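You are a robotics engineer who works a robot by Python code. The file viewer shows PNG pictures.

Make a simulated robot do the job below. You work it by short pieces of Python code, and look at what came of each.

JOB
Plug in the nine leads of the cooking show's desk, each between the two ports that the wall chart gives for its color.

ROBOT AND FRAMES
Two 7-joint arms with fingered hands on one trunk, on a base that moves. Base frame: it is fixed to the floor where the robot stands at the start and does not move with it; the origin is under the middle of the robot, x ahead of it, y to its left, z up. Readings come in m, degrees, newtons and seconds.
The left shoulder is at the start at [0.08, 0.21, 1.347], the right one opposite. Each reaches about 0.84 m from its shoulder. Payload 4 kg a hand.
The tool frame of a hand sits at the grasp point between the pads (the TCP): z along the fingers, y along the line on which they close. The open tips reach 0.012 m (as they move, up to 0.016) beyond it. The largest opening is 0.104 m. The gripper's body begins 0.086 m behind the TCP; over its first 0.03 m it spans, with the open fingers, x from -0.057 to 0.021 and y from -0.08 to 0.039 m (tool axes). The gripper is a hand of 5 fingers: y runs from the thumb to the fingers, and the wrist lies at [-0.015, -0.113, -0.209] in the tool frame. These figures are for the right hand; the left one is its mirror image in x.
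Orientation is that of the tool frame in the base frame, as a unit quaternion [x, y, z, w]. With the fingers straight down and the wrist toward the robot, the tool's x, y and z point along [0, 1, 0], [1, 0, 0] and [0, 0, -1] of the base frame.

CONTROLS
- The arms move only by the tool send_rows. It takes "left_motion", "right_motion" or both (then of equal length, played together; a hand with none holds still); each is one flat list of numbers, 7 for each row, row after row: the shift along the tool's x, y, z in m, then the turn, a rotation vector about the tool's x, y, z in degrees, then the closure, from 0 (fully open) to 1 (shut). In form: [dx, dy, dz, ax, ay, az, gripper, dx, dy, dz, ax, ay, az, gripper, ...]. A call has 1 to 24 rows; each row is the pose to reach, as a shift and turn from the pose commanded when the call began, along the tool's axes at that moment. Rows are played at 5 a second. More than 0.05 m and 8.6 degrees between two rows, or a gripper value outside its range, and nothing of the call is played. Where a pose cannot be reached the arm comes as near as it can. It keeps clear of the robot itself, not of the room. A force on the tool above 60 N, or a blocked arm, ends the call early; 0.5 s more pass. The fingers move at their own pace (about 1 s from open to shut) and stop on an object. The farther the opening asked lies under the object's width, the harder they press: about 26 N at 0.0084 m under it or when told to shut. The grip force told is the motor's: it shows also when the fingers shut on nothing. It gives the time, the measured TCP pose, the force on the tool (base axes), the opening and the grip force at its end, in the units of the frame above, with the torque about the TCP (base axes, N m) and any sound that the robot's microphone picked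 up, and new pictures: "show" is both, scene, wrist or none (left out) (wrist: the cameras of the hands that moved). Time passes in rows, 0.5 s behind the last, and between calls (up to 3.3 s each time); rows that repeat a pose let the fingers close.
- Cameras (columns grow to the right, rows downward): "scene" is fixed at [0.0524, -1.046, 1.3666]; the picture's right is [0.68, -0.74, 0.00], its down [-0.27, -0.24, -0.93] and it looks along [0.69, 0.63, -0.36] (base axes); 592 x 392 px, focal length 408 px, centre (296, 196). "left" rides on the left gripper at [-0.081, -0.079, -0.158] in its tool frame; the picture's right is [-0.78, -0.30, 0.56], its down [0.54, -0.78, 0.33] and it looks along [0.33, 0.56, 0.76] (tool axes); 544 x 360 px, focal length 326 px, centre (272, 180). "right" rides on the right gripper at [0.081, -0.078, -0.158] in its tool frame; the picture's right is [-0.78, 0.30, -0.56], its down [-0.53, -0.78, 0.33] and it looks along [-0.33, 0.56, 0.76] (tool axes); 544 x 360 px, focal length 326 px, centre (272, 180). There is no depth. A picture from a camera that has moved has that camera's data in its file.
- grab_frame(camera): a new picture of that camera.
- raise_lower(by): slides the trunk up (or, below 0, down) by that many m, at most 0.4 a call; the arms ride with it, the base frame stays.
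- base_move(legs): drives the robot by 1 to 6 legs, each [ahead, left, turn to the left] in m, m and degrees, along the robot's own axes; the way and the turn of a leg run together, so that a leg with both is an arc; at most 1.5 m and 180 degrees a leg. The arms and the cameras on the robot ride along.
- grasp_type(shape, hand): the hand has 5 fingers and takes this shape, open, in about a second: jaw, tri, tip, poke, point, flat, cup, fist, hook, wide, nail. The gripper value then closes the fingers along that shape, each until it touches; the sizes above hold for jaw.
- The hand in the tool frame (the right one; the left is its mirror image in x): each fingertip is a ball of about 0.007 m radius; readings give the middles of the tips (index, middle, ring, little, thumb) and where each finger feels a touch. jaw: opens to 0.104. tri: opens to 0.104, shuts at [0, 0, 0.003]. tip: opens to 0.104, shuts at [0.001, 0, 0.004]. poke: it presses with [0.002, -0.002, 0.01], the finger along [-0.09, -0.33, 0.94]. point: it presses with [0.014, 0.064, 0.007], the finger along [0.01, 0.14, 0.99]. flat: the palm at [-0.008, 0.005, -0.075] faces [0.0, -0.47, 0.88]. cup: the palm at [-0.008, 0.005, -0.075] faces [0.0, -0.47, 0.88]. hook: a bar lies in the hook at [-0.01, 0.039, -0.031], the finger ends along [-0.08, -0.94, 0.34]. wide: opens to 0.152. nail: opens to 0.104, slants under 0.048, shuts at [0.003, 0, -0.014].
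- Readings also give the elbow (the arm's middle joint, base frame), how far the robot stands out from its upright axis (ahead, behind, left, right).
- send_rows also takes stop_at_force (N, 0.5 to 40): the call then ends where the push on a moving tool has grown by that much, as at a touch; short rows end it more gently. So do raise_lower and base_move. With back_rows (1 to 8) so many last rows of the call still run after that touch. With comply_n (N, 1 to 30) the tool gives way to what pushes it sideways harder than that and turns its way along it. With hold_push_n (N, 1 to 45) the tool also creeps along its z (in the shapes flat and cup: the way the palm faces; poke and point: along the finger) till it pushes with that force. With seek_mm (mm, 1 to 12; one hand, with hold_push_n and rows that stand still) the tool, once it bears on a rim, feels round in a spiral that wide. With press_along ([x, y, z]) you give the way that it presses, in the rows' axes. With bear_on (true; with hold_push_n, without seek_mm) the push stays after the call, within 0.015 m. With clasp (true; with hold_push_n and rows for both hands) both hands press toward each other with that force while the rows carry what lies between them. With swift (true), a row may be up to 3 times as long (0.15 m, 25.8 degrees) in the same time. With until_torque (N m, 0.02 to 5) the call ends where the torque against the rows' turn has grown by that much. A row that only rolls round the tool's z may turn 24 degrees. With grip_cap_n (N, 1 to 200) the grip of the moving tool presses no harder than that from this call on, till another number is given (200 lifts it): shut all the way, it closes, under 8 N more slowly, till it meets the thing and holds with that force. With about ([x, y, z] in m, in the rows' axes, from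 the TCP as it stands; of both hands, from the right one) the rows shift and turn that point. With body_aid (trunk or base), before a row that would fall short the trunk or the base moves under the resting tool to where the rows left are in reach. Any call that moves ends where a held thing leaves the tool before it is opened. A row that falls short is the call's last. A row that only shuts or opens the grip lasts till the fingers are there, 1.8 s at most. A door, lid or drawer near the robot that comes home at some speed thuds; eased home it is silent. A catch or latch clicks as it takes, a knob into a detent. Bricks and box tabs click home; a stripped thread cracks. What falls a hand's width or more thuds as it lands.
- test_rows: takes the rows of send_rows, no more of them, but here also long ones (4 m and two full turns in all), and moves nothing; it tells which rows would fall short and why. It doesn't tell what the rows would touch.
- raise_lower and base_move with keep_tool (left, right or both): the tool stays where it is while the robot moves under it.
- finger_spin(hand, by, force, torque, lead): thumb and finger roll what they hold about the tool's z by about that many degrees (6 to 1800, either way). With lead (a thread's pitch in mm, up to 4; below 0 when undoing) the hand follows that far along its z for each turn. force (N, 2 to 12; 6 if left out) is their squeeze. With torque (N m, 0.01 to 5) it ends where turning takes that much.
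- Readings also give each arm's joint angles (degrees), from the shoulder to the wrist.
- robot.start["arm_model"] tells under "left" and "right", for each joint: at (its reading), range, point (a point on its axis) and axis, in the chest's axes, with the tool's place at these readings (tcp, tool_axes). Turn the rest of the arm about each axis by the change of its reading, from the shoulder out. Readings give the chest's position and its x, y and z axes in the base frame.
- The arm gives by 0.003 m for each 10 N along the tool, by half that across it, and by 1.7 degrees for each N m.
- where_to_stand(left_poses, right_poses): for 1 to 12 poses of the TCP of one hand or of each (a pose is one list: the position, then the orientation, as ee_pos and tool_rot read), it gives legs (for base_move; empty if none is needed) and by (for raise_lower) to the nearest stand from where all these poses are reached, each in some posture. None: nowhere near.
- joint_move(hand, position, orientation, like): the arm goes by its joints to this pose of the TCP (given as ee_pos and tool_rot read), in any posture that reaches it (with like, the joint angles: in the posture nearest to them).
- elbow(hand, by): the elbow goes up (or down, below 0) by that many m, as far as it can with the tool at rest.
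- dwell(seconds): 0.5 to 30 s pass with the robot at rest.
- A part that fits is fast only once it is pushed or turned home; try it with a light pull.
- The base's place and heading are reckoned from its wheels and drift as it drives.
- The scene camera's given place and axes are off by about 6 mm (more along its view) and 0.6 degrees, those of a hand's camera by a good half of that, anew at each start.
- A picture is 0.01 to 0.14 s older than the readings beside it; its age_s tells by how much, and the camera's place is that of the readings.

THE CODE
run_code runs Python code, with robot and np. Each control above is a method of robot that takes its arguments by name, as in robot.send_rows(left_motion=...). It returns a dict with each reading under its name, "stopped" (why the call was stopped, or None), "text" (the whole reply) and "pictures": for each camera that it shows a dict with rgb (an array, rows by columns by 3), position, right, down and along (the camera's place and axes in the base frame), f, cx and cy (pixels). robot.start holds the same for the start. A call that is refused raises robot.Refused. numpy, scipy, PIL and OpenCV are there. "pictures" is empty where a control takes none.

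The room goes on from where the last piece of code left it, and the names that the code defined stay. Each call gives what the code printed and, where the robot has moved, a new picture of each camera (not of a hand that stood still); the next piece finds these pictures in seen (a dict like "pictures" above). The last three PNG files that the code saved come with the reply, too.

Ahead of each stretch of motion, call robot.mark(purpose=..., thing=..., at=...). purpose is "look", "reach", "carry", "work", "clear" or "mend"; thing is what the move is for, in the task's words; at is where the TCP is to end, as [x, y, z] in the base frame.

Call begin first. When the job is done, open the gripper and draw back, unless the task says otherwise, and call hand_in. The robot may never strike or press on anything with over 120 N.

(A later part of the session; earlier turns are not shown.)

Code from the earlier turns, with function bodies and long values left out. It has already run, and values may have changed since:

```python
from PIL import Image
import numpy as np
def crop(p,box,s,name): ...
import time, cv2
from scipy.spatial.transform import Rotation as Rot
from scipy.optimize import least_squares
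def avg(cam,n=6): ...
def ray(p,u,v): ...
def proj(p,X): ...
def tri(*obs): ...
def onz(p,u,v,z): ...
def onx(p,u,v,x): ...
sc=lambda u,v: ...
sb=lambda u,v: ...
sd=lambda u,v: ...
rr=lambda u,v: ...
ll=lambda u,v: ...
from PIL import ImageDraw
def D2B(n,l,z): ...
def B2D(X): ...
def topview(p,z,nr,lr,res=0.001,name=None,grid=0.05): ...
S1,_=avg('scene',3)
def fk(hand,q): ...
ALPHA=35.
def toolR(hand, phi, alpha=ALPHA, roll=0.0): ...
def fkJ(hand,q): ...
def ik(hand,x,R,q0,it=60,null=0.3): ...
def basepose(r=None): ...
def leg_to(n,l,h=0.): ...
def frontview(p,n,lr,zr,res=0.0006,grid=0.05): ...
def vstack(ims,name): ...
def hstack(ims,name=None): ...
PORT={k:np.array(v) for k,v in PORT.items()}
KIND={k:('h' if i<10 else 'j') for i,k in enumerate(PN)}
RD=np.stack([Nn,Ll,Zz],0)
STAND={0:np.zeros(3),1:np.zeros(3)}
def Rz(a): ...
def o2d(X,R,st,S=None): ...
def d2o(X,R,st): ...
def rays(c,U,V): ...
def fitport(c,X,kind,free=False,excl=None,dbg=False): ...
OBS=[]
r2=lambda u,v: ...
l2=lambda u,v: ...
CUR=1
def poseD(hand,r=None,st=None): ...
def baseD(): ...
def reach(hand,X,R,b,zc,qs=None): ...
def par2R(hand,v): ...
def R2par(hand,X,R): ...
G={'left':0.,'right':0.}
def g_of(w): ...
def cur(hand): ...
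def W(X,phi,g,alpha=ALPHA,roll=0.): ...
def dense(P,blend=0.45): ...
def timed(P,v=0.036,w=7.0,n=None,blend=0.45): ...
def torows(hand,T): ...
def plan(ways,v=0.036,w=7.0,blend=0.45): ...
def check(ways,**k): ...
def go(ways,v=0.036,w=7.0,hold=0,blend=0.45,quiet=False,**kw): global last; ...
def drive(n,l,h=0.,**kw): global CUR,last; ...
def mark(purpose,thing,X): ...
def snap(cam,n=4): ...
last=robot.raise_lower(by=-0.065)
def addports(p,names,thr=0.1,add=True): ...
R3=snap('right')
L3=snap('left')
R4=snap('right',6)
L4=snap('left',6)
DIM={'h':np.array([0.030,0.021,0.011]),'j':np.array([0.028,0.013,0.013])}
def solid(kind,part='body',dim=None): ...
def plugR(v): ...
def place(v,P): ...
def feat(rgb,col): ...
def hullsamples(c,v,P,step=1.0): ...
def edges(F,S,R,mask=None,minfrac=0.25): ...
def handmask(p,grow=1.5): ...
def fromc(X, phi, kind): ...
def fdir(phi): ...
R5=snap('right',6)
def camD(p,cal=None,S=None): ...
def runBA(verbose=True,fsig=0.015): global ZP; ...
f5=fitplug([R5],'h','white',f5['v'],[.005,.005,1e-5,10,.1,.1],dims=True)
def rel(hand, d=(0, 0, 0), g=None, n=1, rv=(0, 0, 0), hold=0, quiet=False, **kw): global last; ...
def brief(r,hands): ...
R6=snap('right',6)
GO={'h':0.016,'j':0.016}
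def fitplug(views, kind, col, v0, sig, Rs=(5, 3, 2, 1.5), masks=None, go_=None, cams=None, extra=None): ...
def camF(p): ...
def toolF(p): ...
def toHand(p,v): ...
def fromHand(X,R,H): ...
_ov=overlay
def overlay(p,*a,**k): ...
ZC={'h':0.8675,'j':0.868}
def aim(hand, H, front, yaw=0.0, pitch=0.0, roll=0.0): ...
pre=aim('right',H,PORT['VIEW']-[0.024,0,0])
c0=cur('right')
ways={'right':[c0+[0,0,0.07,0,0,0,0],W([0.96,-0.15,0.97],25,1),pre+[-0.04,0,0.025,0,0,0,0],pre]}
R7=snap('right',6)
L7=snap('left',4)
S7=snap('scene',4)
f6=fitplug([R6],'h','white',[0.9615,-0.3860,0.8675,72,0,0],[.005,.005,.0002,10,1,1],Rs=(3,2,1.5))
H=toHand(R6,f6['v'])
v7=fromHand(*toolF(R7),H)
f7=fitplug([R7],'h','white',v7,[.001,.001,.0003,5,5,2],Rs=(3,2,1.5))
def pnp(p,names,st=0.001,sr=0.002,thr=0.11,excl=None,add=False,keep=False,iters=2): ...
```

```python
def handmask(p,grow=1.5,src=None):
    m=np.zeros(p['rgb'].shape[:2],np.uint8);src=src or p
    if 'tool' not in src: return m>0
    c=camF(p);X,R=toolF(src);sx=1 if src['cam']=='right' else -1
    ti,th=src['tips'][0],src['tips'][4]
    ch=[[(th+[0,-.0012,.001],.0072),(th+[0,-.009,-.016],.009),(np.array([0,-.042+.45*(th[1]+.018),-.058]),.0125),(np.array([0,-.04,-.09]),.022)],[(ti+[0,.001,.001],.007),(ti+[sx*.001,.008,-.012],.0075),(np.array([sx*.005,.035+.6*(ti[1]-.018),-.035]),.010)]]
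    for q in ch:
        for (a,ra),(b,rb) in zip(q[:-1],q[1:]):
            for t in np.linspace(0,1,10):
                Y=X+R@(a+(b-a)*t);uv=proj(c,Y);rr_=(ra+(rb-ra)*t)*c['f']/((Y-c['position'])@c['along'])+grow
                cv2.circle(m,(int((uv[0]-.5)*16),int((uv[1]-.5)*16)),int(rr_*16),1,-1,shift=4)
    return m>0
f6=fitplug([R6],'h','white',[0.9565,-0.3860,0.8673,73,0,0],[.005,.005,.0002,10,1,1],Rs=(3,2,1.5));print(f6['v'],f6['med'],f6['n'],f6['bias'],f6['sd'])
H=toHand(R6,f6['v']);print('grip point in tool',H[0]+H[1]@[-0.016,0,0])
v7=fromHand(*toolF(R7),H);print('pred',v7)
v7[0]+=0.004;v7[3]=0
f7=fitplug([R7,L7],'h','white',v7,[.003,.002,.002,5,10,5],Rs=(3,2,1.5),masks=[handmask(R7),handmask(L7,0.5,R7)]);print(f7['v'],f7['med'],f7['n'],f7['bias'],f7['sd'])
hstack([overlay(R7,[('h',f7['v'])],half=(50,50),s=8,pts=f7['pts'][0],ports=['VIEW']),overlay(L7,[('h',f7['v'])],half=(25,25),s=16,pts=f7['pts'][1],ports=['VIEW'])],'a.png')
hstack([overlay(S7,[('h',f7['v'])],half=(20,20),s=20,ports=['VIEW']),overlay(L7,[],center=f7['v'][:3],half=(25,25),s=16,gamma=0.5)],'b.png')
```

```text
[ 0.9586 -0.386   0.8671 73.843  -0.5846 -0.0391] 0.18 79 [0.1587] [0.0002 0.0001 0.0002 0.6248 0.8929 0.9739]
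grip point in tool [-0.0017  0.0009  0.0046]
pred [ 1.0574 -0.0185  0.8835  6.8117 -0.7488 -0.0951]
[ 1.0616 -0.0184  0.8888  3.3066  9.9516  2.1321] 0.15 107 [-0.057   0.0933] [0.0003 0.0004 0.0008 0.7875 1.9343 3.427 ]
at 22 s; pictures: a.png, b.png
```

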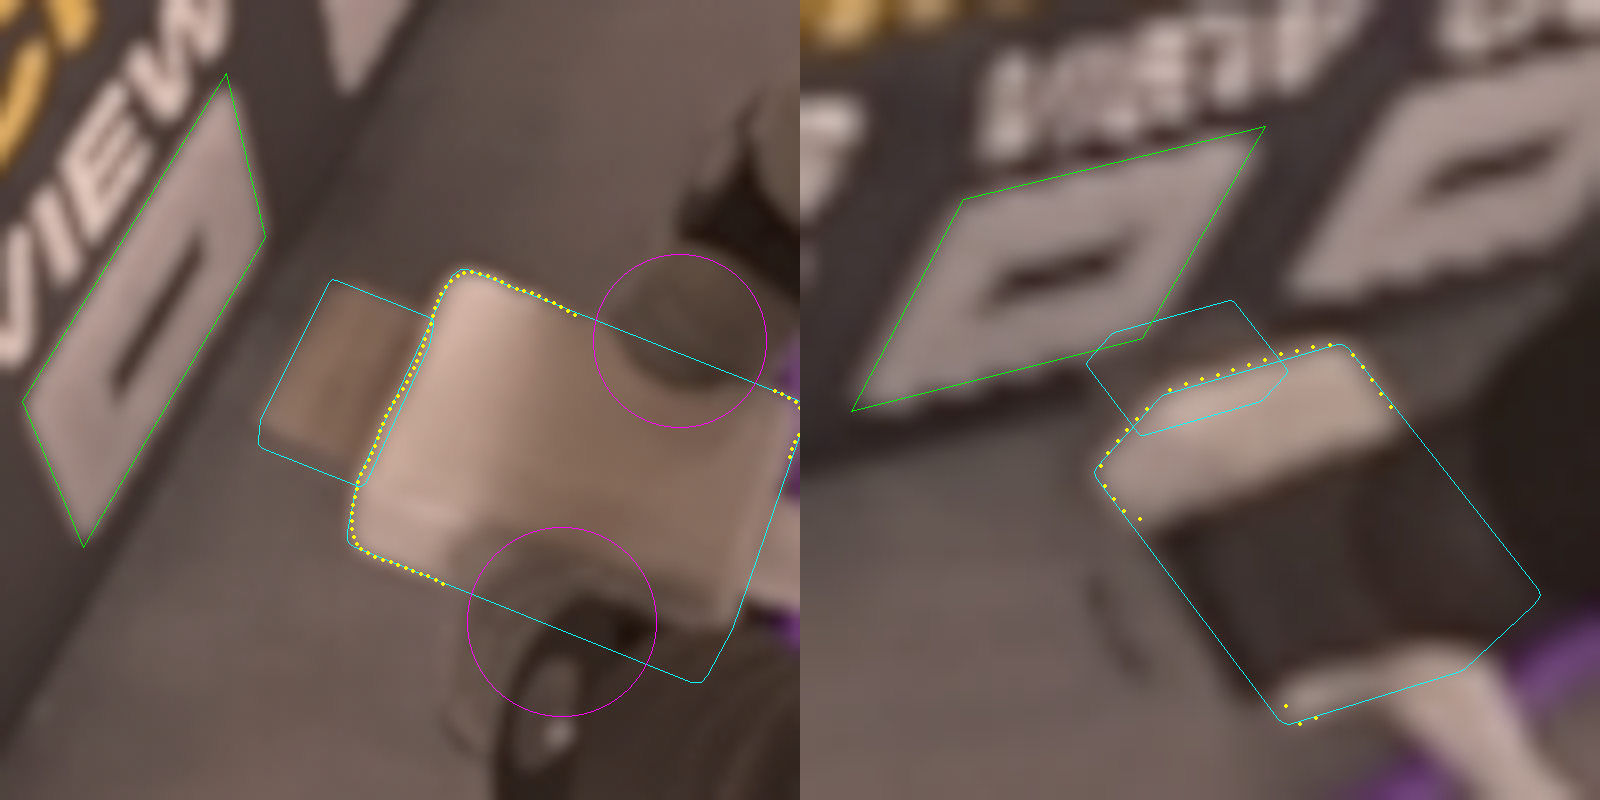

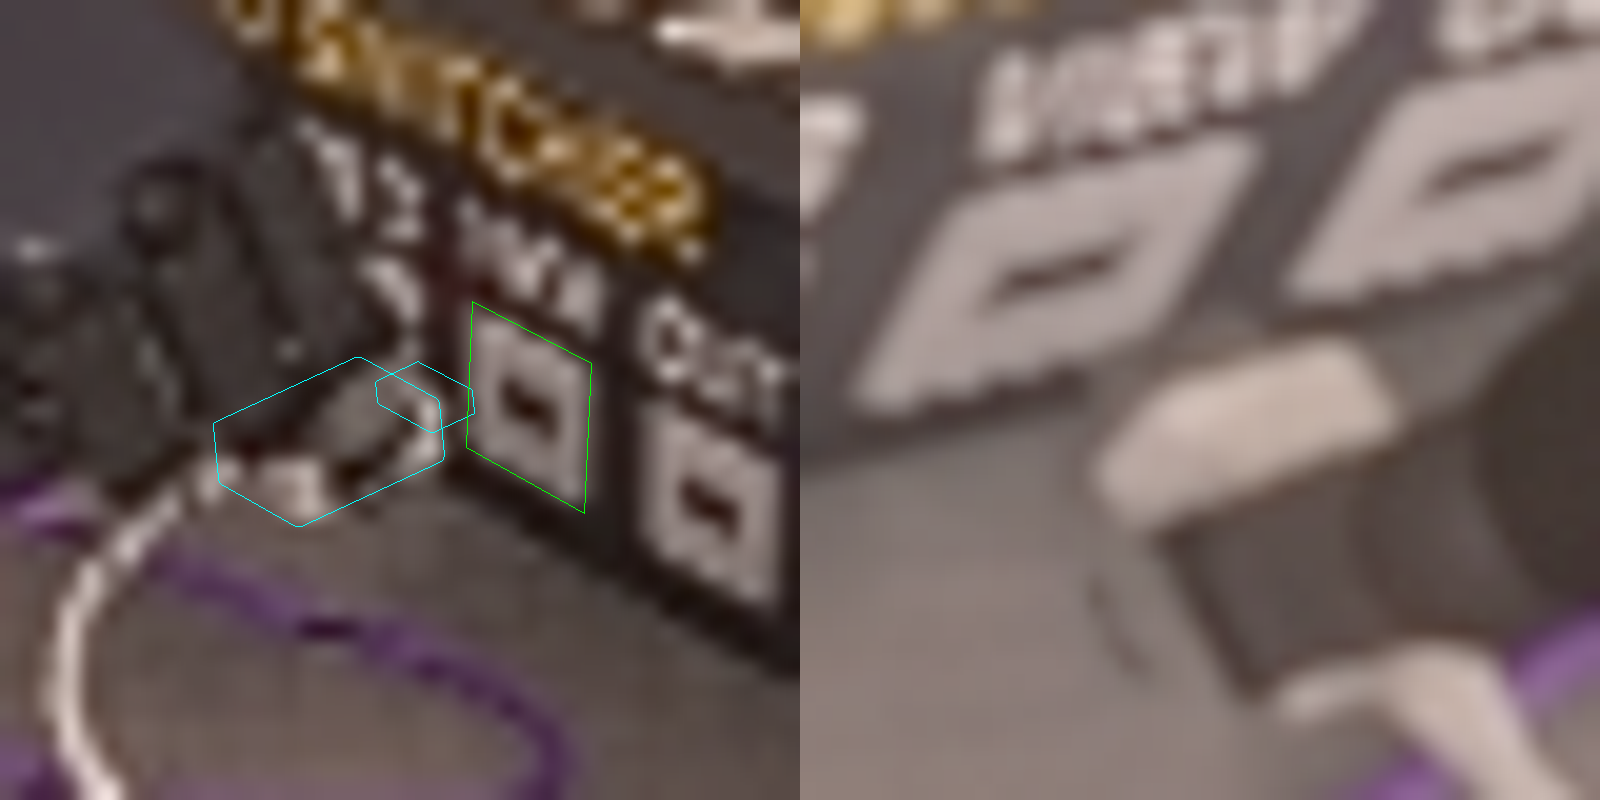

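```python
def moveplug(hand,p,v,front,yaw=0.,pitch=0.,roll=0.,n=3,hold=0,then=None,quiet=False,**kw):
    # rigid move, in the frame fixed by picture p, that takes the plug from pose v to the goal
    global last
    X,R=toolF(p);H=toHand(p,v);Rg=plugR([0,0,0,yaw,pitch,roll])@H[1].T
    rv=Rot.from_matrix(R.T@Rg).as_rotvec();rows=[]
    def row(F,Rk): return [*(R.T@(F-Rk@H[0]-X)),*np.degrees(Rot.from_matrix(R.T@Rk).as_rotvec()),G[hand]]
    for k in list(range(1,n+1))+[n]*hold:
        u=k/n;rows+=row(v[:3]+(np.array(front)-v[:3])*u,R@Rot.from_rotvec(rv*u).as_matrix())
    for F in (then or []): rows+=row(np.array(F),Rg)
    last=robot.send_rows(**{hand+'_motion':[float(a) for a in rows]},**kw)
    if not quiet: brief(last,[hand])
    return H
mark('carry',"the white lead's plug to VIDEO SWITCHER: VIEW",aim('right',toHand(R7,f7['v']),PORT['VIEW']-[0.014,0,0]))
H=moveplug('right',R7,f7['v'],PORT['VIEW']-[0.014,0,0],n=4,hold=1)
R8=snap('right',6);L8=snap('left',4)
pnp(R8,['IN3','OUT','VIDEO','SOUND'],thr=0.14);pnp(L8,['MON','STOVE','SINK','IN1','IN2','IN3','OUT'],thr=0.14)
v8=fromHand(*toolF(R8),H);print('pred',v8,R8['tips'][[0,4]])
f8=fitplug([R8,L8],'h','white',v8,[.003,.002,.002,5,10,5],Rs=(3,2,1.5),masks=[handmask(R8),handmask(L8,0.5,R8)]);print(f8['v'],f8['med'],f8['n'],f8['bias'],f8['sd'])
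hstack([overlay(R8,[('h',f8['v'])],half=(50,50),s=8,pts=f8['pts'][0],ports=['VIEW']),overlay(L8,[('h',f8['v'])],half=(25,25),s=16,pts=f8['pts'][1],ports=['VIEW'])],'a.png')
```

```text
right [ 1.0484 -0.0193  0.8876  1.3449 25.2834 -2.3274] F [-0.  -0.2 -1.1] M [0.01 0.   0.04] open 0.0189 grip 11.9 q [-25.  47. -27.  43. -25. -98. 138.]
  t 23.7  {'right_touch': [[0.0019, 0.0114, 0.0029], None, None, None, [0.0008, -0.0091, 0.0015]]}
pnp right [('IN3', 0.14), ('OUT', 0.11), ('VIDEO', 0.12), ('SOUND', 0.11)] dropped [] fix [ 0.8 -0.4 -1.7] [ 0.51 -0.02 -0.06] res 0.15
pnp left [('MON', 0.09), ('STOVE', 0.11), ('SINK', 0.1), ('IN1', 0.09), ('IN2', 0.08), ('IN3', 0.08), ('OUT', 0.03)] dropped [] fix [ 0.7 -0.7  0.3] [0.04 0.03 0.03] res 12.0
pred [ 1.0703 -0.0182  0.8818 -0.3277  0.2021  0.1023] [[ 0.0007  0.0139  0.0035]
 [ 0.0014 -0.015   0.0027]]
[ 1.069  -0.0189  0.8849  3.468   4.117  -1.2553] 0.17 69 [0.0035 0.1961] [0.0002 0.0005 0.001  0.8669 2.6133 4.2165]
at 25 s; pictures: scene, right, a.png
```

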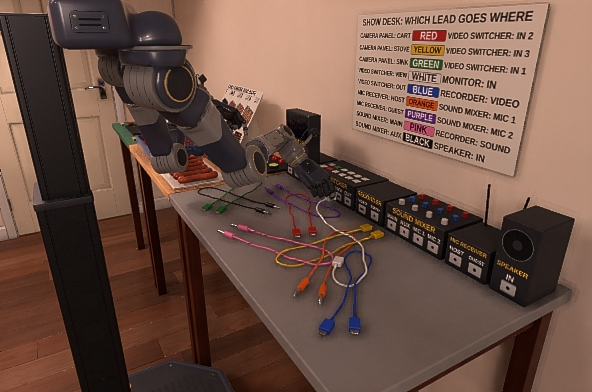

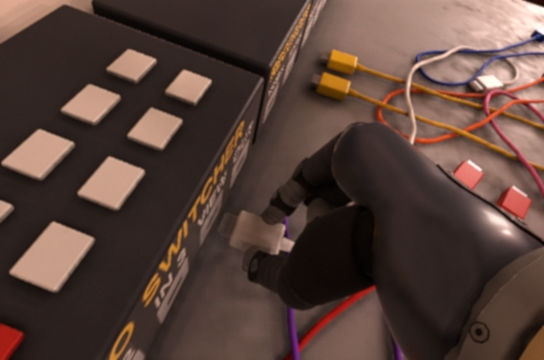

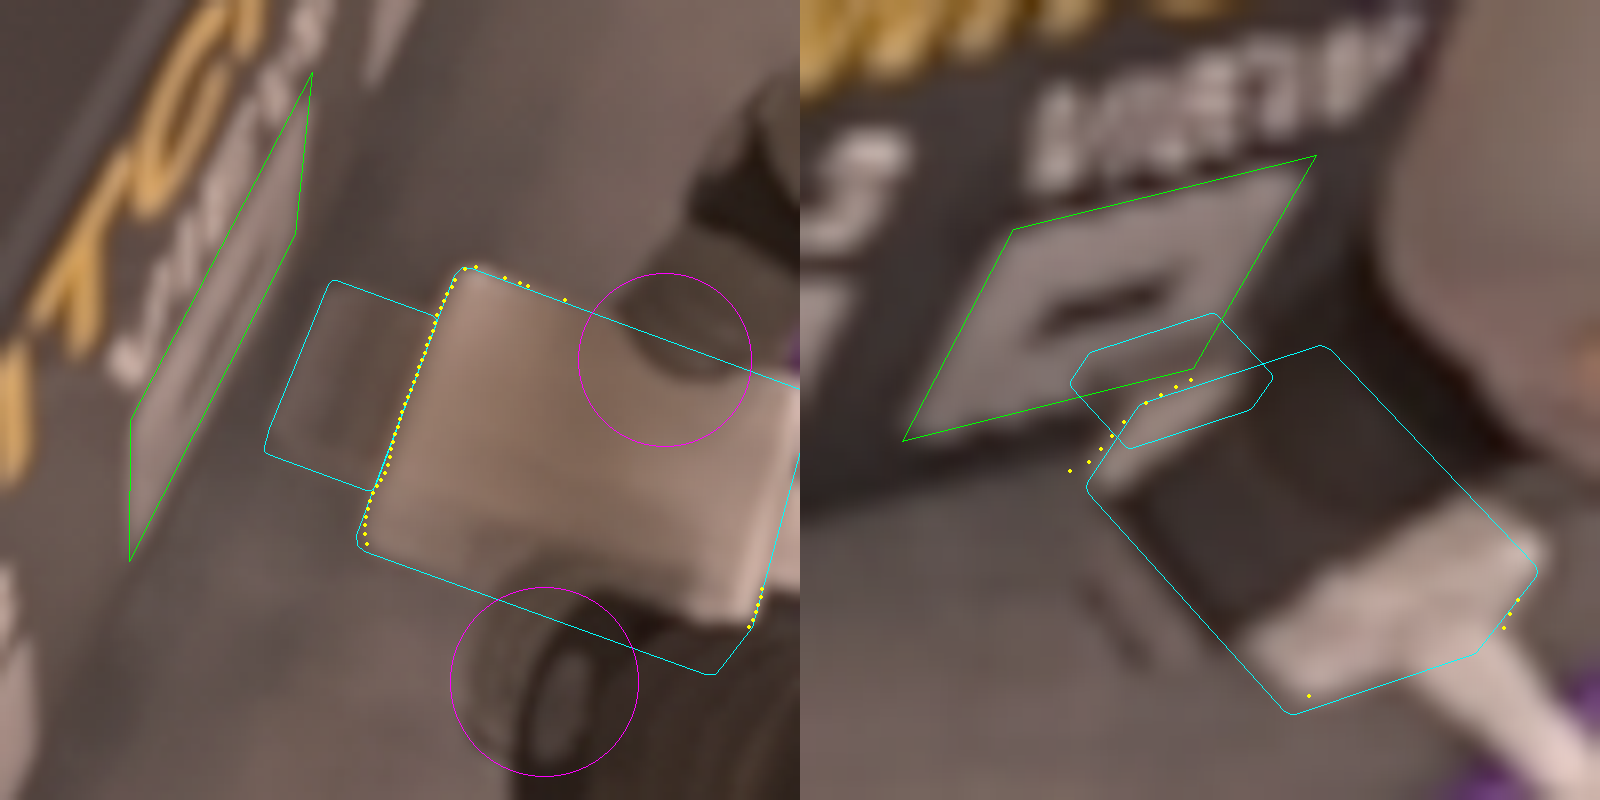

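```python
MOUNT={}
for k in ['right','left']:
    p=robot.start['pictures'][k]; R=Rot.from_quat(robot.start[k+'_tool_rot']).as_matrix()
    MOUNT[k]=(R.T@(p['position']-robot.start[k+'_ee_pos']),R.T@np.stack([p['right'],p['down'],p['along']],1))
# refine the nominal mounts from all still pictures
for k,ps in [('right',[R3,R4,R5]),('left',[L3,L4])]:
    for p in ps:
        X,R=p['tool'];print(k,R.T@(p['position']-X),np.degrees(Rot.from_matrix(MOUNT[k][1].T@R.T@p['R_']).as_rotvec()))
def snap(cam,n=4):
    p,_=avg(cam,n);p['cam']=cam;p['st']=CUR;camD(p)
    if cam!='scene':
        U,_,Vt=np.linalg.svd(p['R_']@MOUNT[cam][1].T);R=U@Vt
        p['tool']=(np.array(p['position'])-R@MOUNT[cam][0],R);p['tips']=np.array(last[cam+'_fingertips']);p['opening']=last[cam+'_opening']
    return p
def pnp(p,names,st=0.001,sr=0.002,thr=0.14,excl=None,add=False,keep=False,iters=2):
    if not keep: p.pop('fix',None)
    st=np.array(st)*np.ones(3)
    for it in range(iters):
        c=camF(p);obs=[];dr=[]
        for k in names:
            f=fitport(c,PORT[k],KIND[k],excl=excl)
            if f and f['rms']<thr and 20<f['k'][1]<250 and f['k'][2]<-0.3*f['k'][1] and abs(f['x'][2])<1.6: obs.append((k,f['uv'],np.round(f['x'][:2],1).tolist(),round(float(f['rms']),2)))
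            else: dr.append((k,f and round(float(f['rms']),2)))
        def res(x):
            p['fix']=(x[:3]*st,Rot.from_rotvec(x[3:]*sr).as_matrix());cc=camF(p)
            return np.concatenate([x]+[(proj(cc,PORT[k])-uv)/0.2 for k,uv,_,_ in obs])
        while True:
            s=least_squares(res,np.zeros(6),loss='soft_l1');r=res(s.x);e=np.linalg.norm(r[6:].reshape(-1,2),axis=1)*0.2
            if len(obs)>2 and e.max()>0.7: dr.append((obs.pop(int(e.argmax()))[0],'out'))
            else: break
    if add:
        for k,uv,_,_ in obs: OBS.append((p,k,uv))
    print('pnp',p['cam'],[(k,b) for k,_,a,b in obs],'dropped',dr,'fix',np.round(s.x[:3]*st*1e3,1),np.round(np.degrees(s.x[3:]*sr),2),'res',np.round(e,2))
print(R8['position'],R8['tool'][0])
R9=snap('right',8);L9=snap('left',8);print(R9['position'],R9['tool'][0])
pnp(R9,['IN3','VIEW','OUT','VIDEO','SOUND'],thr=0.16);pnp(L9,['MON','STOVE','SINK','IN1','IN2','IN3'])
v9=fromHand(*toolF(R9),H);print('pred',v9)
f9=fitplug([R9,L9],'h','white',f8['v'],[.003,.002,.002,5,10,5],Rs=(3,2,1.5),masks=[handmask(R9),handmask(L9,0.5,R9)]);print(f9['v'],f9['med'],f9['n'],f9['bias'],f9['sd'])
hstack([overlay(R9,[('h',f9['v'])],half=(65,50),s=8,pts=f9['pts'][0],ports=['VIEW']),overlay(L9,[('h',f9['v'])],half=(22,25),s=16,pts=f9['pts'][1],ports=['VIEW'])],'a.png')
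```

```text
right [ 0.0802 -0.0779 -0.1593] [ 0.0975 -0.0276 -0.1662]
right [ 0.0792 -0.0789 -0.1583] [ 0.2115  0.0586 -0.143 ]
right [ 0.08   -0.0769 -0.1585] [ 0.0325  0.1619 -0.1767]
left [-0.0815 -0.079  -0.1602] [-0.2196  0.1296  0.1291]
left [-0.0824 -0.078  -0.1586] [-0.2535  0.059   0.0486]
[ 1.0375 -0.2309  1.0616] [ 1.0103 -0.3098  0.8876]
[ 1.0375 -0.2309  1.0614] [ 1.0098 -0.3099  0.8878]
pnp right [('IN3', 0.14), ('OUT', 0.11), ('VIDEO', 0.12)] dropped [('VIEW', 0.17), ('SOUND', 'out')] fix [ 0.9  0.9 -2.3] [ 0.08 -0.02 -0.08] res [0.08 0.15 0.09]
pnp left [('MON', 0.09), ('STOVE', 0.11), ('SINK', 0.1), ('IN1', 0.09), ('IN2', 0.08), ('IN3', 0.08)] dropped [] fix [ 0.2 -0.   0.3] [-0.02 -0.01  0.02] res [0.11 0.06 0.07 0.07 0.04 0.04]
pred [ 1.0699 -0.0185  0.882  -0.1978  0.1167 -0.4339]
[ 1.069  -0.0187  0.8853  3.7457  3.0071  0.1107] 0.17 101 [-0.2155  0.0526] [0.0001 0.0005 0.0009 0.8151 1.85   4.0522]
at 25 s; pictures: a.png
```

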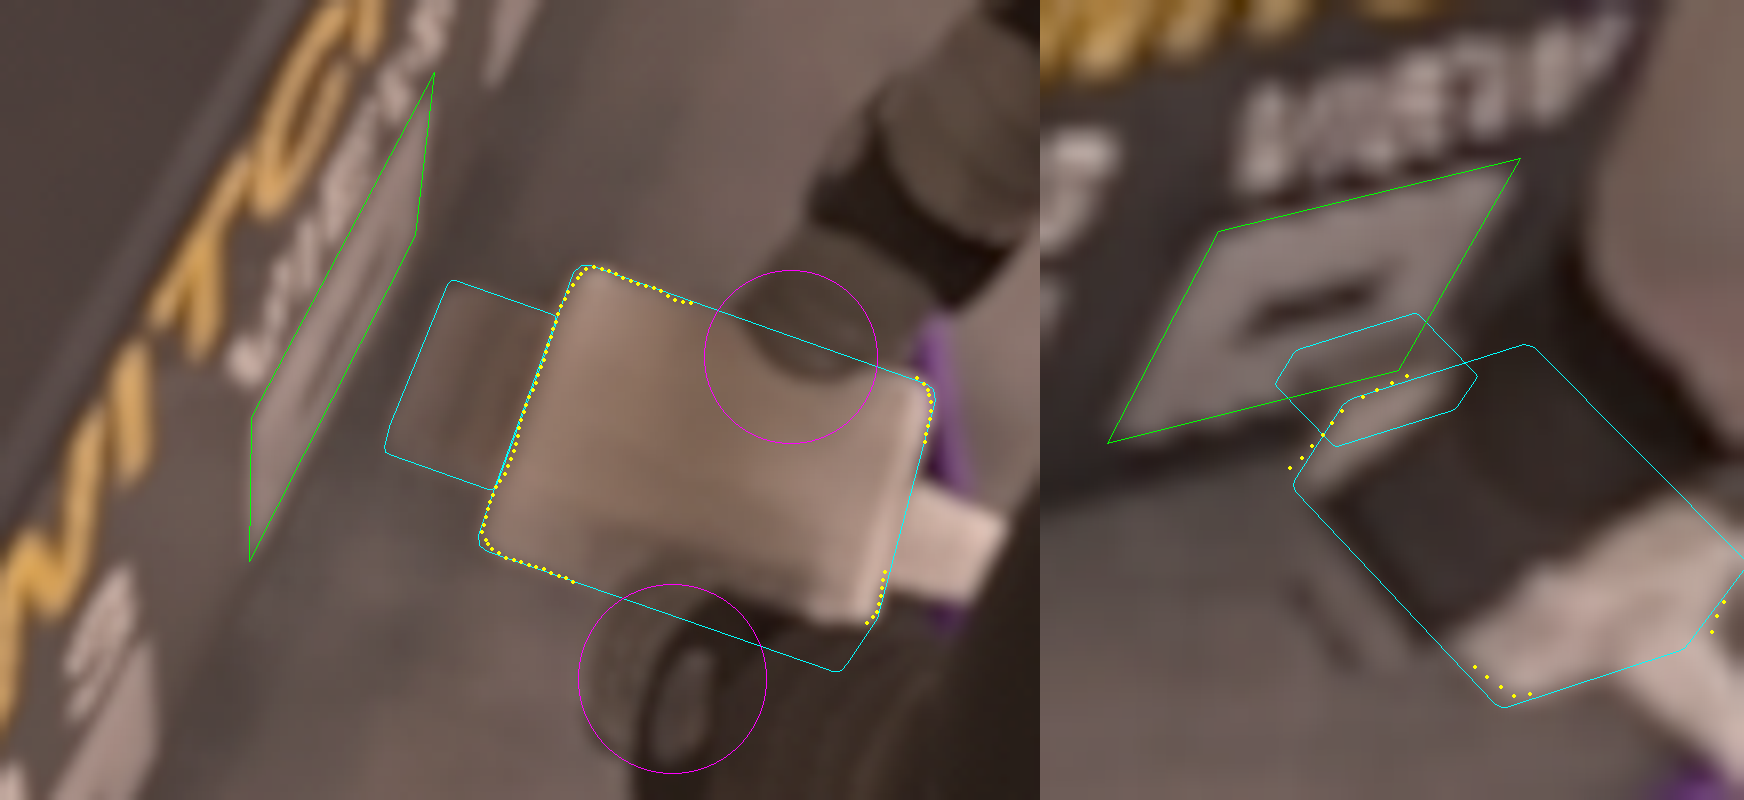

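```python
for k,ps in [('right',[R3,R4,R5,R6,R7]),('left',[L3,L4,L7])]:
    ts=[p['tool'][1].T@(p['position']-p['tool'][0]) for p in ps]+[MOUNT[k][0]]
    Rs_=Rot.from_matrix([p['tool'][1].T@p['R_'] for p in ps]+[MOUNT[k][1]]).mean().as_matrix()
    MOUNT[k]=(np.mean(ts,0),Rs_)
P_=PORT['VIEW']
mark('work',"the white lead's plug into VIDEO SWITCHER: VIEW",aim('right',toHand(R9,f9['v']),P_))
H=moveplug('right',R9,f9['v'],P_-[0.0125,0,0],yaw=0.5,pitch=0.5,n=2,then=[P_-[d,0,0] for d in np.arange(0.011,-0.004,-0.0015)],stop_at_force=5)
print(fromHand(*poseD('right'),H),last['right_fingertips'])
R10=snap('right',6);L10=snap('left',6)
pnp(R10,['IN3','OUT','VIDEO'],thr=0.16);pnp(L10,['MON','STOVE','SINK','IN1','IN2','IN3'])
v=fromHand(*toolF(R10),H);print('pred',v)
f10=fitplug([R10,L10],'h','white',v,[.003,.002,.002,5,10,5],Rs=(3,2,1.5),masks=[handmask(R10),handmask(L10,0.5,R10)]);print(f10['v'],f10['med'],f10['n'],f10['bias'],f10['sd'])
hstack([overlay(R10,[('h',f10['v'])],half=(65,50),s=8,pts=f10['pts'][0],ports=['VIEW']),overlay(L10,[('h',f10['v'])],half=(22,25),s=16,pts=f10['pts'][1],ports=['VIEW'])],'a.png')
```

```text
right [ 1.0597 -0.0199  0.8869 -1.4388 22.7863 -2.1129] F [-2.6  1.1  0.3] M [ 0.01 -0.04  0.06] open 0.0158 grip 25.8 q [-27.  53. -25.  34. -23. -96. 139.]
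  t 27.7 stopped in row 10 (right hand): the force on the tool changed by as much as was asked; the commanded pose now lies on the row's line, as far along as the tool got {'right_touch': [[0.0001, 0.0128, 0.0031], None, None, None, [0.0001, -0.0082, 0.0018]]}
[ 1.0798 -0.0214  0.8861  0.7853  0.5921  0.445 ] [[0.0007, 0.0139, 0.0035], [-0.0084, -0.0018, -0.0586], [-0.0247, -0.0042, -0.0661], [-0.0369, -0.005, -0.0712], [-0.0013, -0.0117, 0.0016]]
pnp right [('VIDEO', 0.07)] dropped [('IN3', 0.13), ('OUT', 0.15)] fix [ 0.4  1.5 -2.8] [ 0.11 -0.01  0.02] res [0.04]
pnp left [('MON', 0.08), ('STOVE', 0.09), ('SINK', 0.09), ('IN1', 0.09), ('IN2', 0.08), ('IN3', 0.08)] dropped [] fix [ 0.2 -0.   0.4] [-0.03 -0.01  0.01] res [0.1  0.07 0.07 0.1  0.08 0.1 ]
pred [ 1.0802 -0.0201  0.883   0.6713  0.5753  0.6526]
[ 1.0784 -0.0194  0.8818  2.5677 -1.6897  4.0958] 0.18 88 [0.0829 0.2277] [0.0002 0.0007 0.0014 0.7455 1.7001 4.4204]
at 28 s; pictures: scene, right, a.png
```

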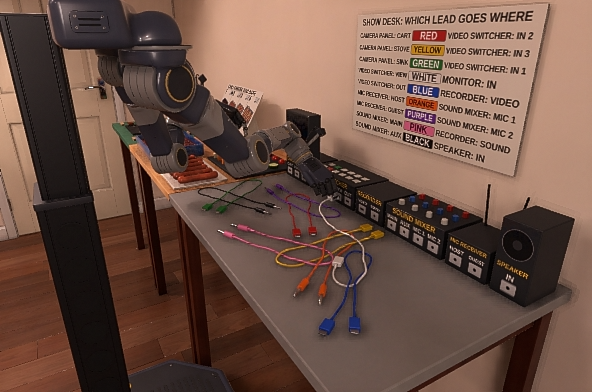

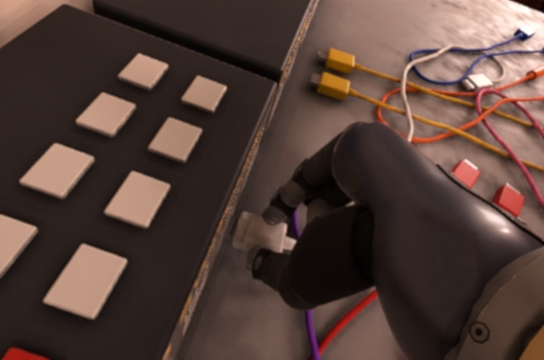

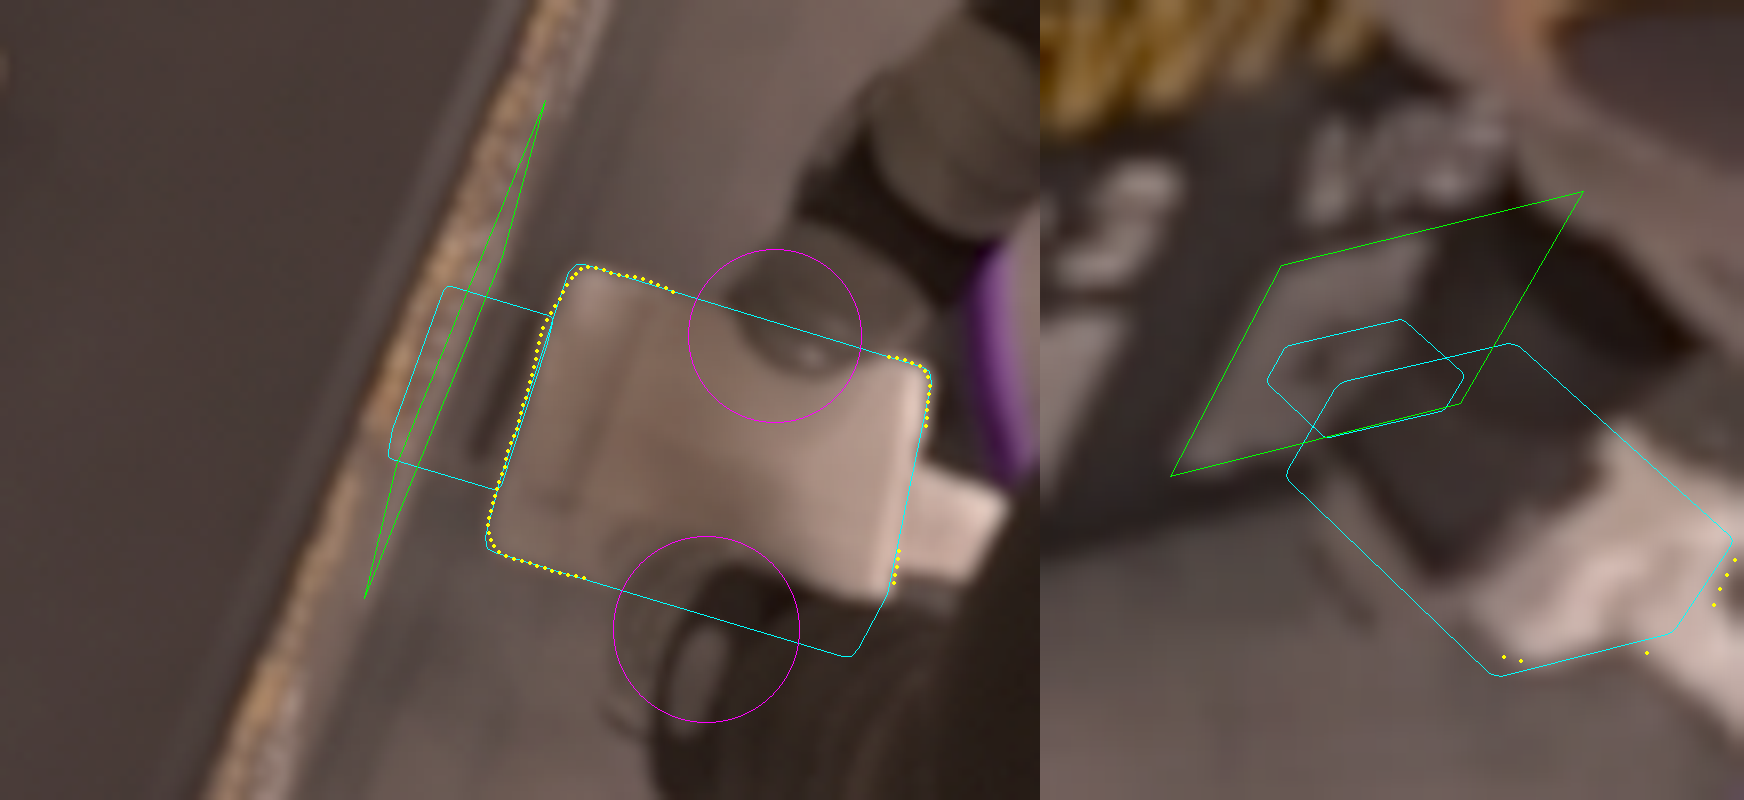

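```python
rel('right',(0.010,0,0),n=8,stop_at_force=12)
print(last['text'][-400:])
print(fromHand(*poseD('right'),H),last['right_fingertips'])
R11=snap('right',6);L11=snap('left',6)
R11['fix']=R10['fix'];L11['fix']=L10['fix']
v=fromHand(*toolF(R11),H);print('pred',v)
f11=fitplug([R11],'h','white',v,[.003,.002,.001,5,10,2],Rs=(5,3,2,1.5));print(f11['v'],f11['med'],f11['n'],f11['bias'],f11['sd'])
hstack([overlay(R11,[('h',f11['v'])],half=(65,50),s=8,pts=f11['pts'][0],ports=['VIEW']),overlay(L11,[('h',f11['v'])],half=(22,25),s=16,ports=['VIEW'])],'a.png')
```

```text
right [ 1.0661 -0.0202  0.8879 -1.6669 22.3397 -2.1433] F [-10.5  -0.2   1.2] M [ 0.    0.02 -0.03] open 0.0159 grip 26.4 q [-28.  55. -24.  29. -23. -94. 140.]
  t 29.8  {'right_touch': [[-0.001, 0.0134, 0.0031], None, None, None, [-0.0002, -0.008, 0.0016]], 'heard': 'snap'}
 -22.6, -94.5, 139.5]
right_elbow: [0.7021, -0.2905, 1.0965]
right joints allow a turn about the tool's z of: [20.0, -250.0]
trunk travel left (down, up): [-0.657, 0.183]
robot x, y, heading: [0.4545, -0.1008, -17.6]
stands out: [0.621, 0.27, 0.498, 0.296]
chest position: [0.4555, -0.0986, 1.2818]
chest axes: [[0.9546, -0.2978, -0.0007], [0.2978, 0.9546, -0.0011], [0.001, 0.0009, 1.0]]
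heard: snap
[ 1.0863 -0.0218  0.8869  0.5407  0.145   0.4319] [[0.0007, 0.0139, 0.0035], [-0.0084, -0.0018, -0.0586], [-0.0247, -0.0042, -0.0661], [-0.0369, -0.005, -0.0712], [-0.0013, -0.0117, 0.0016]]
pred [ 1.0868 -0.02    0.8829  0.6401  0.0302  0.3844]
[ 1.0856 -0.0198  0.8808 -0.2917 -7.7677  0.4035] 0.12 59 [0.122] [0.0002 0.0005 0.001  0.9972 2.2766 1.9547]
at 30 s; pictures: scene, right, a.png
```

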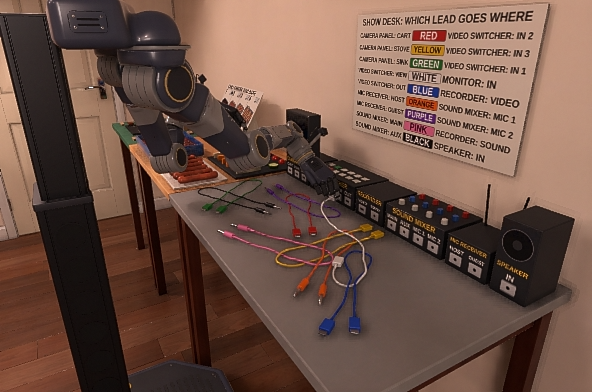

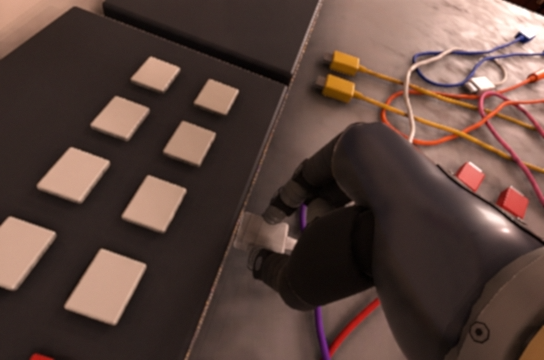

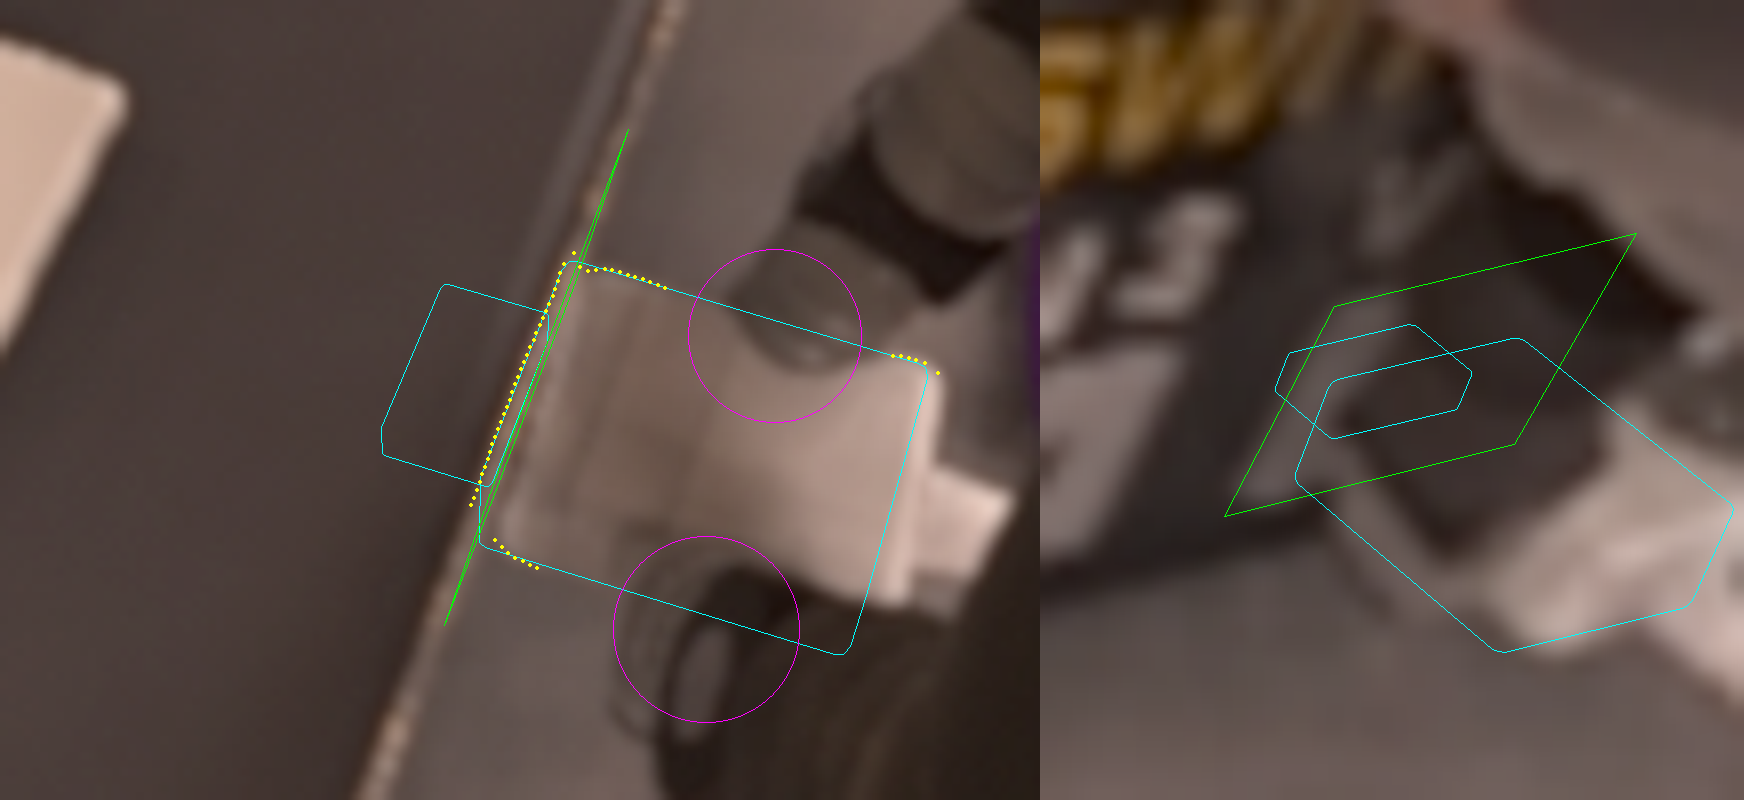

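```python
rel('right',(-0.0047,0,0),n=2,hold=2)
```

```text
right [ 1.0646 -0.0191  0.8874 -1.355  22.4739 -2.3023] F [-5.7  1.2 -0.2] M [-0.01 -0.    0.05] open 0.0158 grip 25.8 q [-28.  54. -24.  30. -23. -95. 139.]
  t 30.7  {'left_mean force': [0.36, 0.34, 0.38], 'right_mean force': [-4.54, 2.03, 0.0], 'right_touch': [[0.0006, 0.0138, 0.0029], None, None, None, [0.0013, -0.0079, 0.0019]]}
at 31 s; pictures: scene
```

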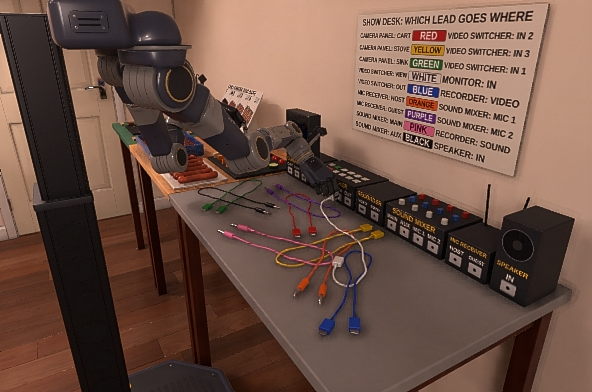

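```python
rel('right',(-0.006,0,0),n=5,stop_at_force=7.5)
```

```text
right [ 1.0626 -0.019   0.888  -1.1928 22.8819 -2.029 ] F [ 5.   3.9 -0.8] M [0.   0.   0.16] open 0.0158 grip 26.2 q [-27.  53. -25.  33. -23. -96. 139.]
  t 32.0  {'right_touch': [[0.0013, 0.0125, 0.0035], None, None, None, [0.0024, -0.0086, 0.0013]]}
at 32 s; pictures: scene
```

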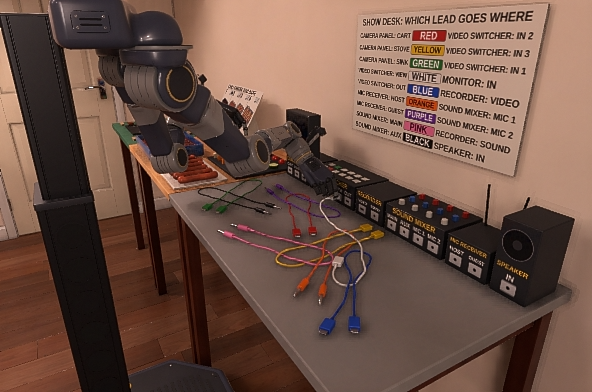

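```python
c=camD(S1);X,R=o2d([0.3265,-0.2756,1.1035],Rot.from_quat([0.708,0.706,0,-0.001]).as_matrix(),0)
def onplane(c,u,v,P0,nrm):
    o,d=ray(c,u,v);return o+d*((P0-o)@nrm)/(d@nrm)
for nm,(u,v) in dict(lowest=(545,878),dip=(545,850),pip=(632,818),piplow=(635,850),tip=(487,805),idx=(705,895),thumb=(310,990)).items():
    print(nm,[np.round(R.T@(onplane(c,u/6,30+v/6,X+R[:,0]*x,R[:,0])-X),4) for x in (0,-0.01,-0.027,-0.042)])
# single view against two views
f=fitplug([R7],'h','white',v7,[.003,.001,.001,5,10,3],Rs=(3,2,1.5));print('one view',f['v'],f['sd'],'two',f7['v'])
S11=snap('scene',4)
vstack([topview(camD(S11),0.867,(0.62,1.12),(-0.68,0.38),0.0007)],'a.png')
c=camD(S11);print(onz(c,190+888/6,150+665/6,0.868))
```

```text
lowest [array([-0.    ,  0.0104, -0.0157]), array([-0.01  ,  0.0068, -0.0189]), array([-0.027 ,  0.0006, -0.0244]), array([-0.042 , -0.0048, -0.0292])]
dip [array([-0.    ,  0.0119, -0.0245]), array([-0.01  ,  0.0083, -0.0276]), array([-0.027 ,  0.0021, -0.0329]), array([-0.042 , -0.0033, -0.0375])]
pip [array([ 0.    ,  0.0397, -0.0285]), array([-0.01  ,  0.0358, -0.0316]), array([-0.027 ,  0.029 , -0.0367]), array([-0.042 ,  0.023 , -0.0413])]
piplow [array([ 0.    ,  0.0389, -0.018 ]), array([-0.01  ,  0.035 , -0.0212]), array([-0.027 ,  0.0282, -0.0266]), array([-0.042 ,  0.0223, -0.0314])]
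tip [array([ 0.    , -0.0022, -0.0423]), array([-0.01  , -0.0057, -0.0451]), array([-0.027 , -0.0115, -0.05  ]), array([-0.042 , -0.0167, -0.0543])]
idx [array([0.    , 0.0586, 0.0022]), array([-0.01  ,  0.0544, -0.0013]), array([-0.027 ,  0.0472, -0.0071]), array([-0.042 ,  0.0409, -0.0123])]
thumb [array([ 0.    , -0.0605,  0.0014]), array([-0.01  , -0.0631, -0.002 ]), array([-0.027 , -0.0677, -0.0079]), array([-0.042 , -0.0717, -0.013 ])]
one view [ 1.062  -0.0192  0.8868  2.8635  9.049  -0.0176] [0.0003 0.0004 0.0009 0.9026 2.1212 2.7552] two [ 1.0616 -0.0184  0.8888  3.3066  9.9516  2.1321]
[ 0.8656 -0.3238  0.868 ]
at 32 s; pictures: a.png
```

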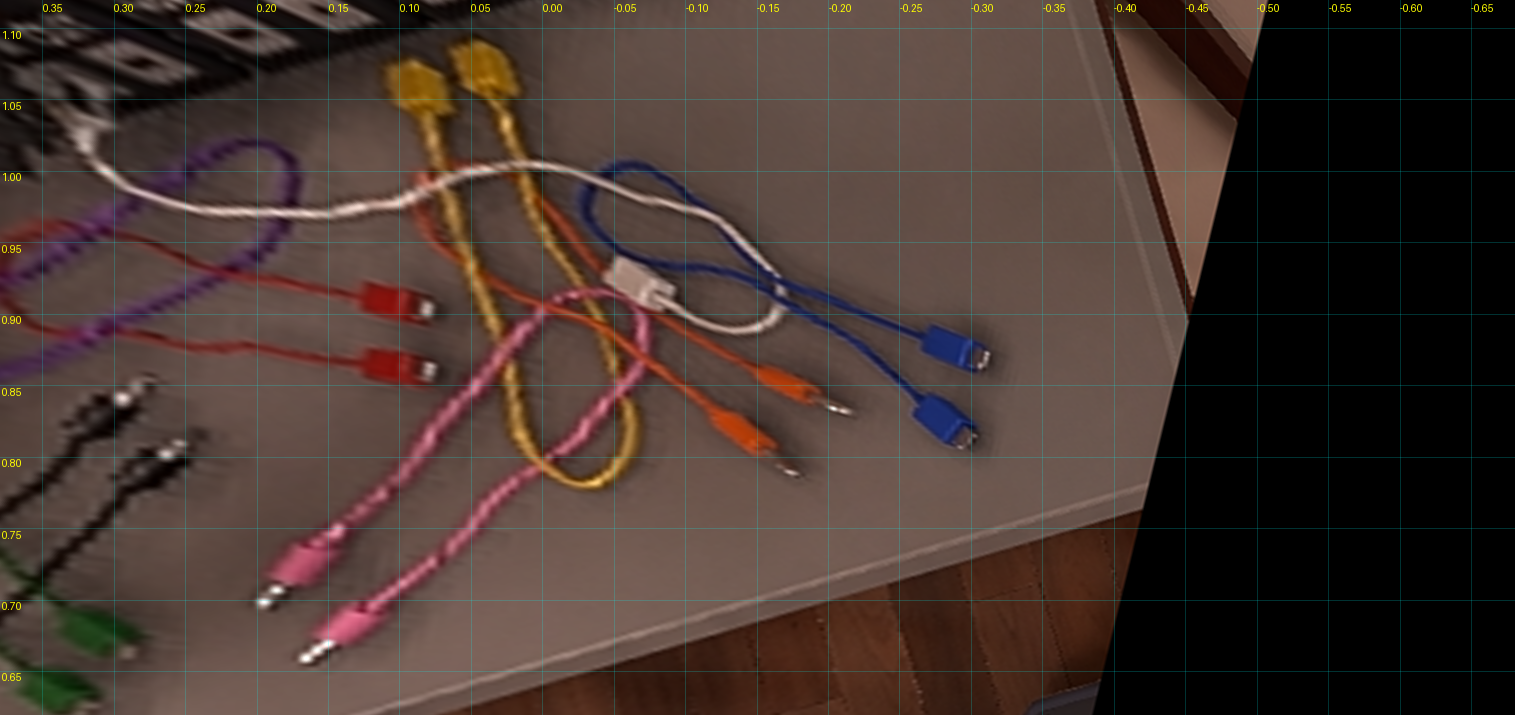

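```python
def topview(c,z,nr=(0.62,1.12),lr=(-0.68,0.38),res=0.0007,grid=0.05,gamma=0.75):
    ns=np.arange(nr[1],nr[0],-res); ls=np.arange(lr[1],lr[0],-res)
    LL,NN=np.meshgrid(ls,ns);X=np.stack([NN,LL,np.full_like(NN,z)],-1)
    uv=proj(c,X).astype(np.float32)-0.5;uv[((X-c['position'])@c['along'])<0.01]=-100
    im=Image.fromarray(cv2.remap((255*(c['rgb']/255.)**gamma).astype(np.uint8),uv[...,0],uv[...,1],cv2.INTER_CUBIC)); d=ImageDraw.Draw(im,'RGBA')
    for n in np.arange(np.ceil(nr[0]/grid)*grid,nr[1],grid):
        y=(nr[1]-n)/res; d.line([(0,y),(im.width,y)],fill=(0,255,255,50)); d.text((2,y),'%.2f'%n,fill=(255,255,0,255))
    for l in np.arange(np.ceil(lr[0]/grid)*grid,lr[1],grid):
        x=(lr[1]-l)/res; d.line([(x,0),(x,im.height)],fill=(0,255,255,50)); d.text((x,2),'%.2f'%l,fill=(255,255,0,255))
    return im
ZG=0.8722
def graspW(hand,v,kind,w,alpha=ALPHA,z=None,o=None):
    o=GO[kind] if o is None else o
    X=np.array(v[:3])-(o+0.002)*fdir(v[3]);X[2]=ZG if z is None else z
    X=X+toolR(hand,v[3],alpha)[:,1]*(-0.0005)
    return W(X,v[3],g_of(w),alpha)
def hoverW(hand,gw,d=0.06,w=0.05):
    R=par2R(hand,gw);r=-MOUNT[hand][0];r=r/np.linalg.norm(r);h=gw.copy();h[:3]-=d*(R@r);h[6]=g_of(w);return h
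def release(hand,thing,w=0.033):
    mark('clear',thing,cur(hand)+[0,0,0.06,0,0,0,0]);rel(hand,g=g_of(w),quiet=True)
fs=fitplug([S11],'h','white',fromc([0.8656,-0.3238,0.868],40,'h'),[.005,.005,.0002,20,1,1],Rs=(2,1.5));print(fs['v'],fs['med'])
gw=graspW('right',fs['v'],'h',0.034);hv=hoverW('right',gw)
release('right',"the white lead's plug in VIEW")
c0=cur('right');mark('reach',"the white lead's second plug",hv)
ways={'right':[c0+[-0.012,0,0.05,0,0,0,0],np.r_[0.95,-0.2,0.96,20,32,0,hv[6]],hv]}
go(ways,hold=1)
R12=snap('right',6)
f12=fitplug([R12],'h','white',fs['v'],[.005,.005,.001,15,3,3],Rs=(6,4,2,1.5));print(f12['v'],f12['med'],f12['n'],f12['bias'],f12['sd'])
overlay(R12,[('h',f12['v'])],half=(70,60),s=7,pts=f12['pts'][0]).save('a.png')
```

```text
[ 0.8757 -0.3167  0.868  38.6075  0.0351 -0.0129] 0.07
right [ 0.8316 -0.314   0.9269 37.698  34.5233  0.0541] F [-0.6  0.3  0.3] M [-0.01  0.01  0.  ] open 0.0485 grip 0.2 q [ 26. -21.  12. 123.  23. -56.  25.]
  t 37.8  
[ 0.8771 -0.3151  0.8681 40.941   0.5013 -0.3641] 0.13 75 [-0.215] [0.0005 0.0003 0.001  1.0673 2.0965 2.8658]
at 38 s; pictures: scene, right, a.png
```

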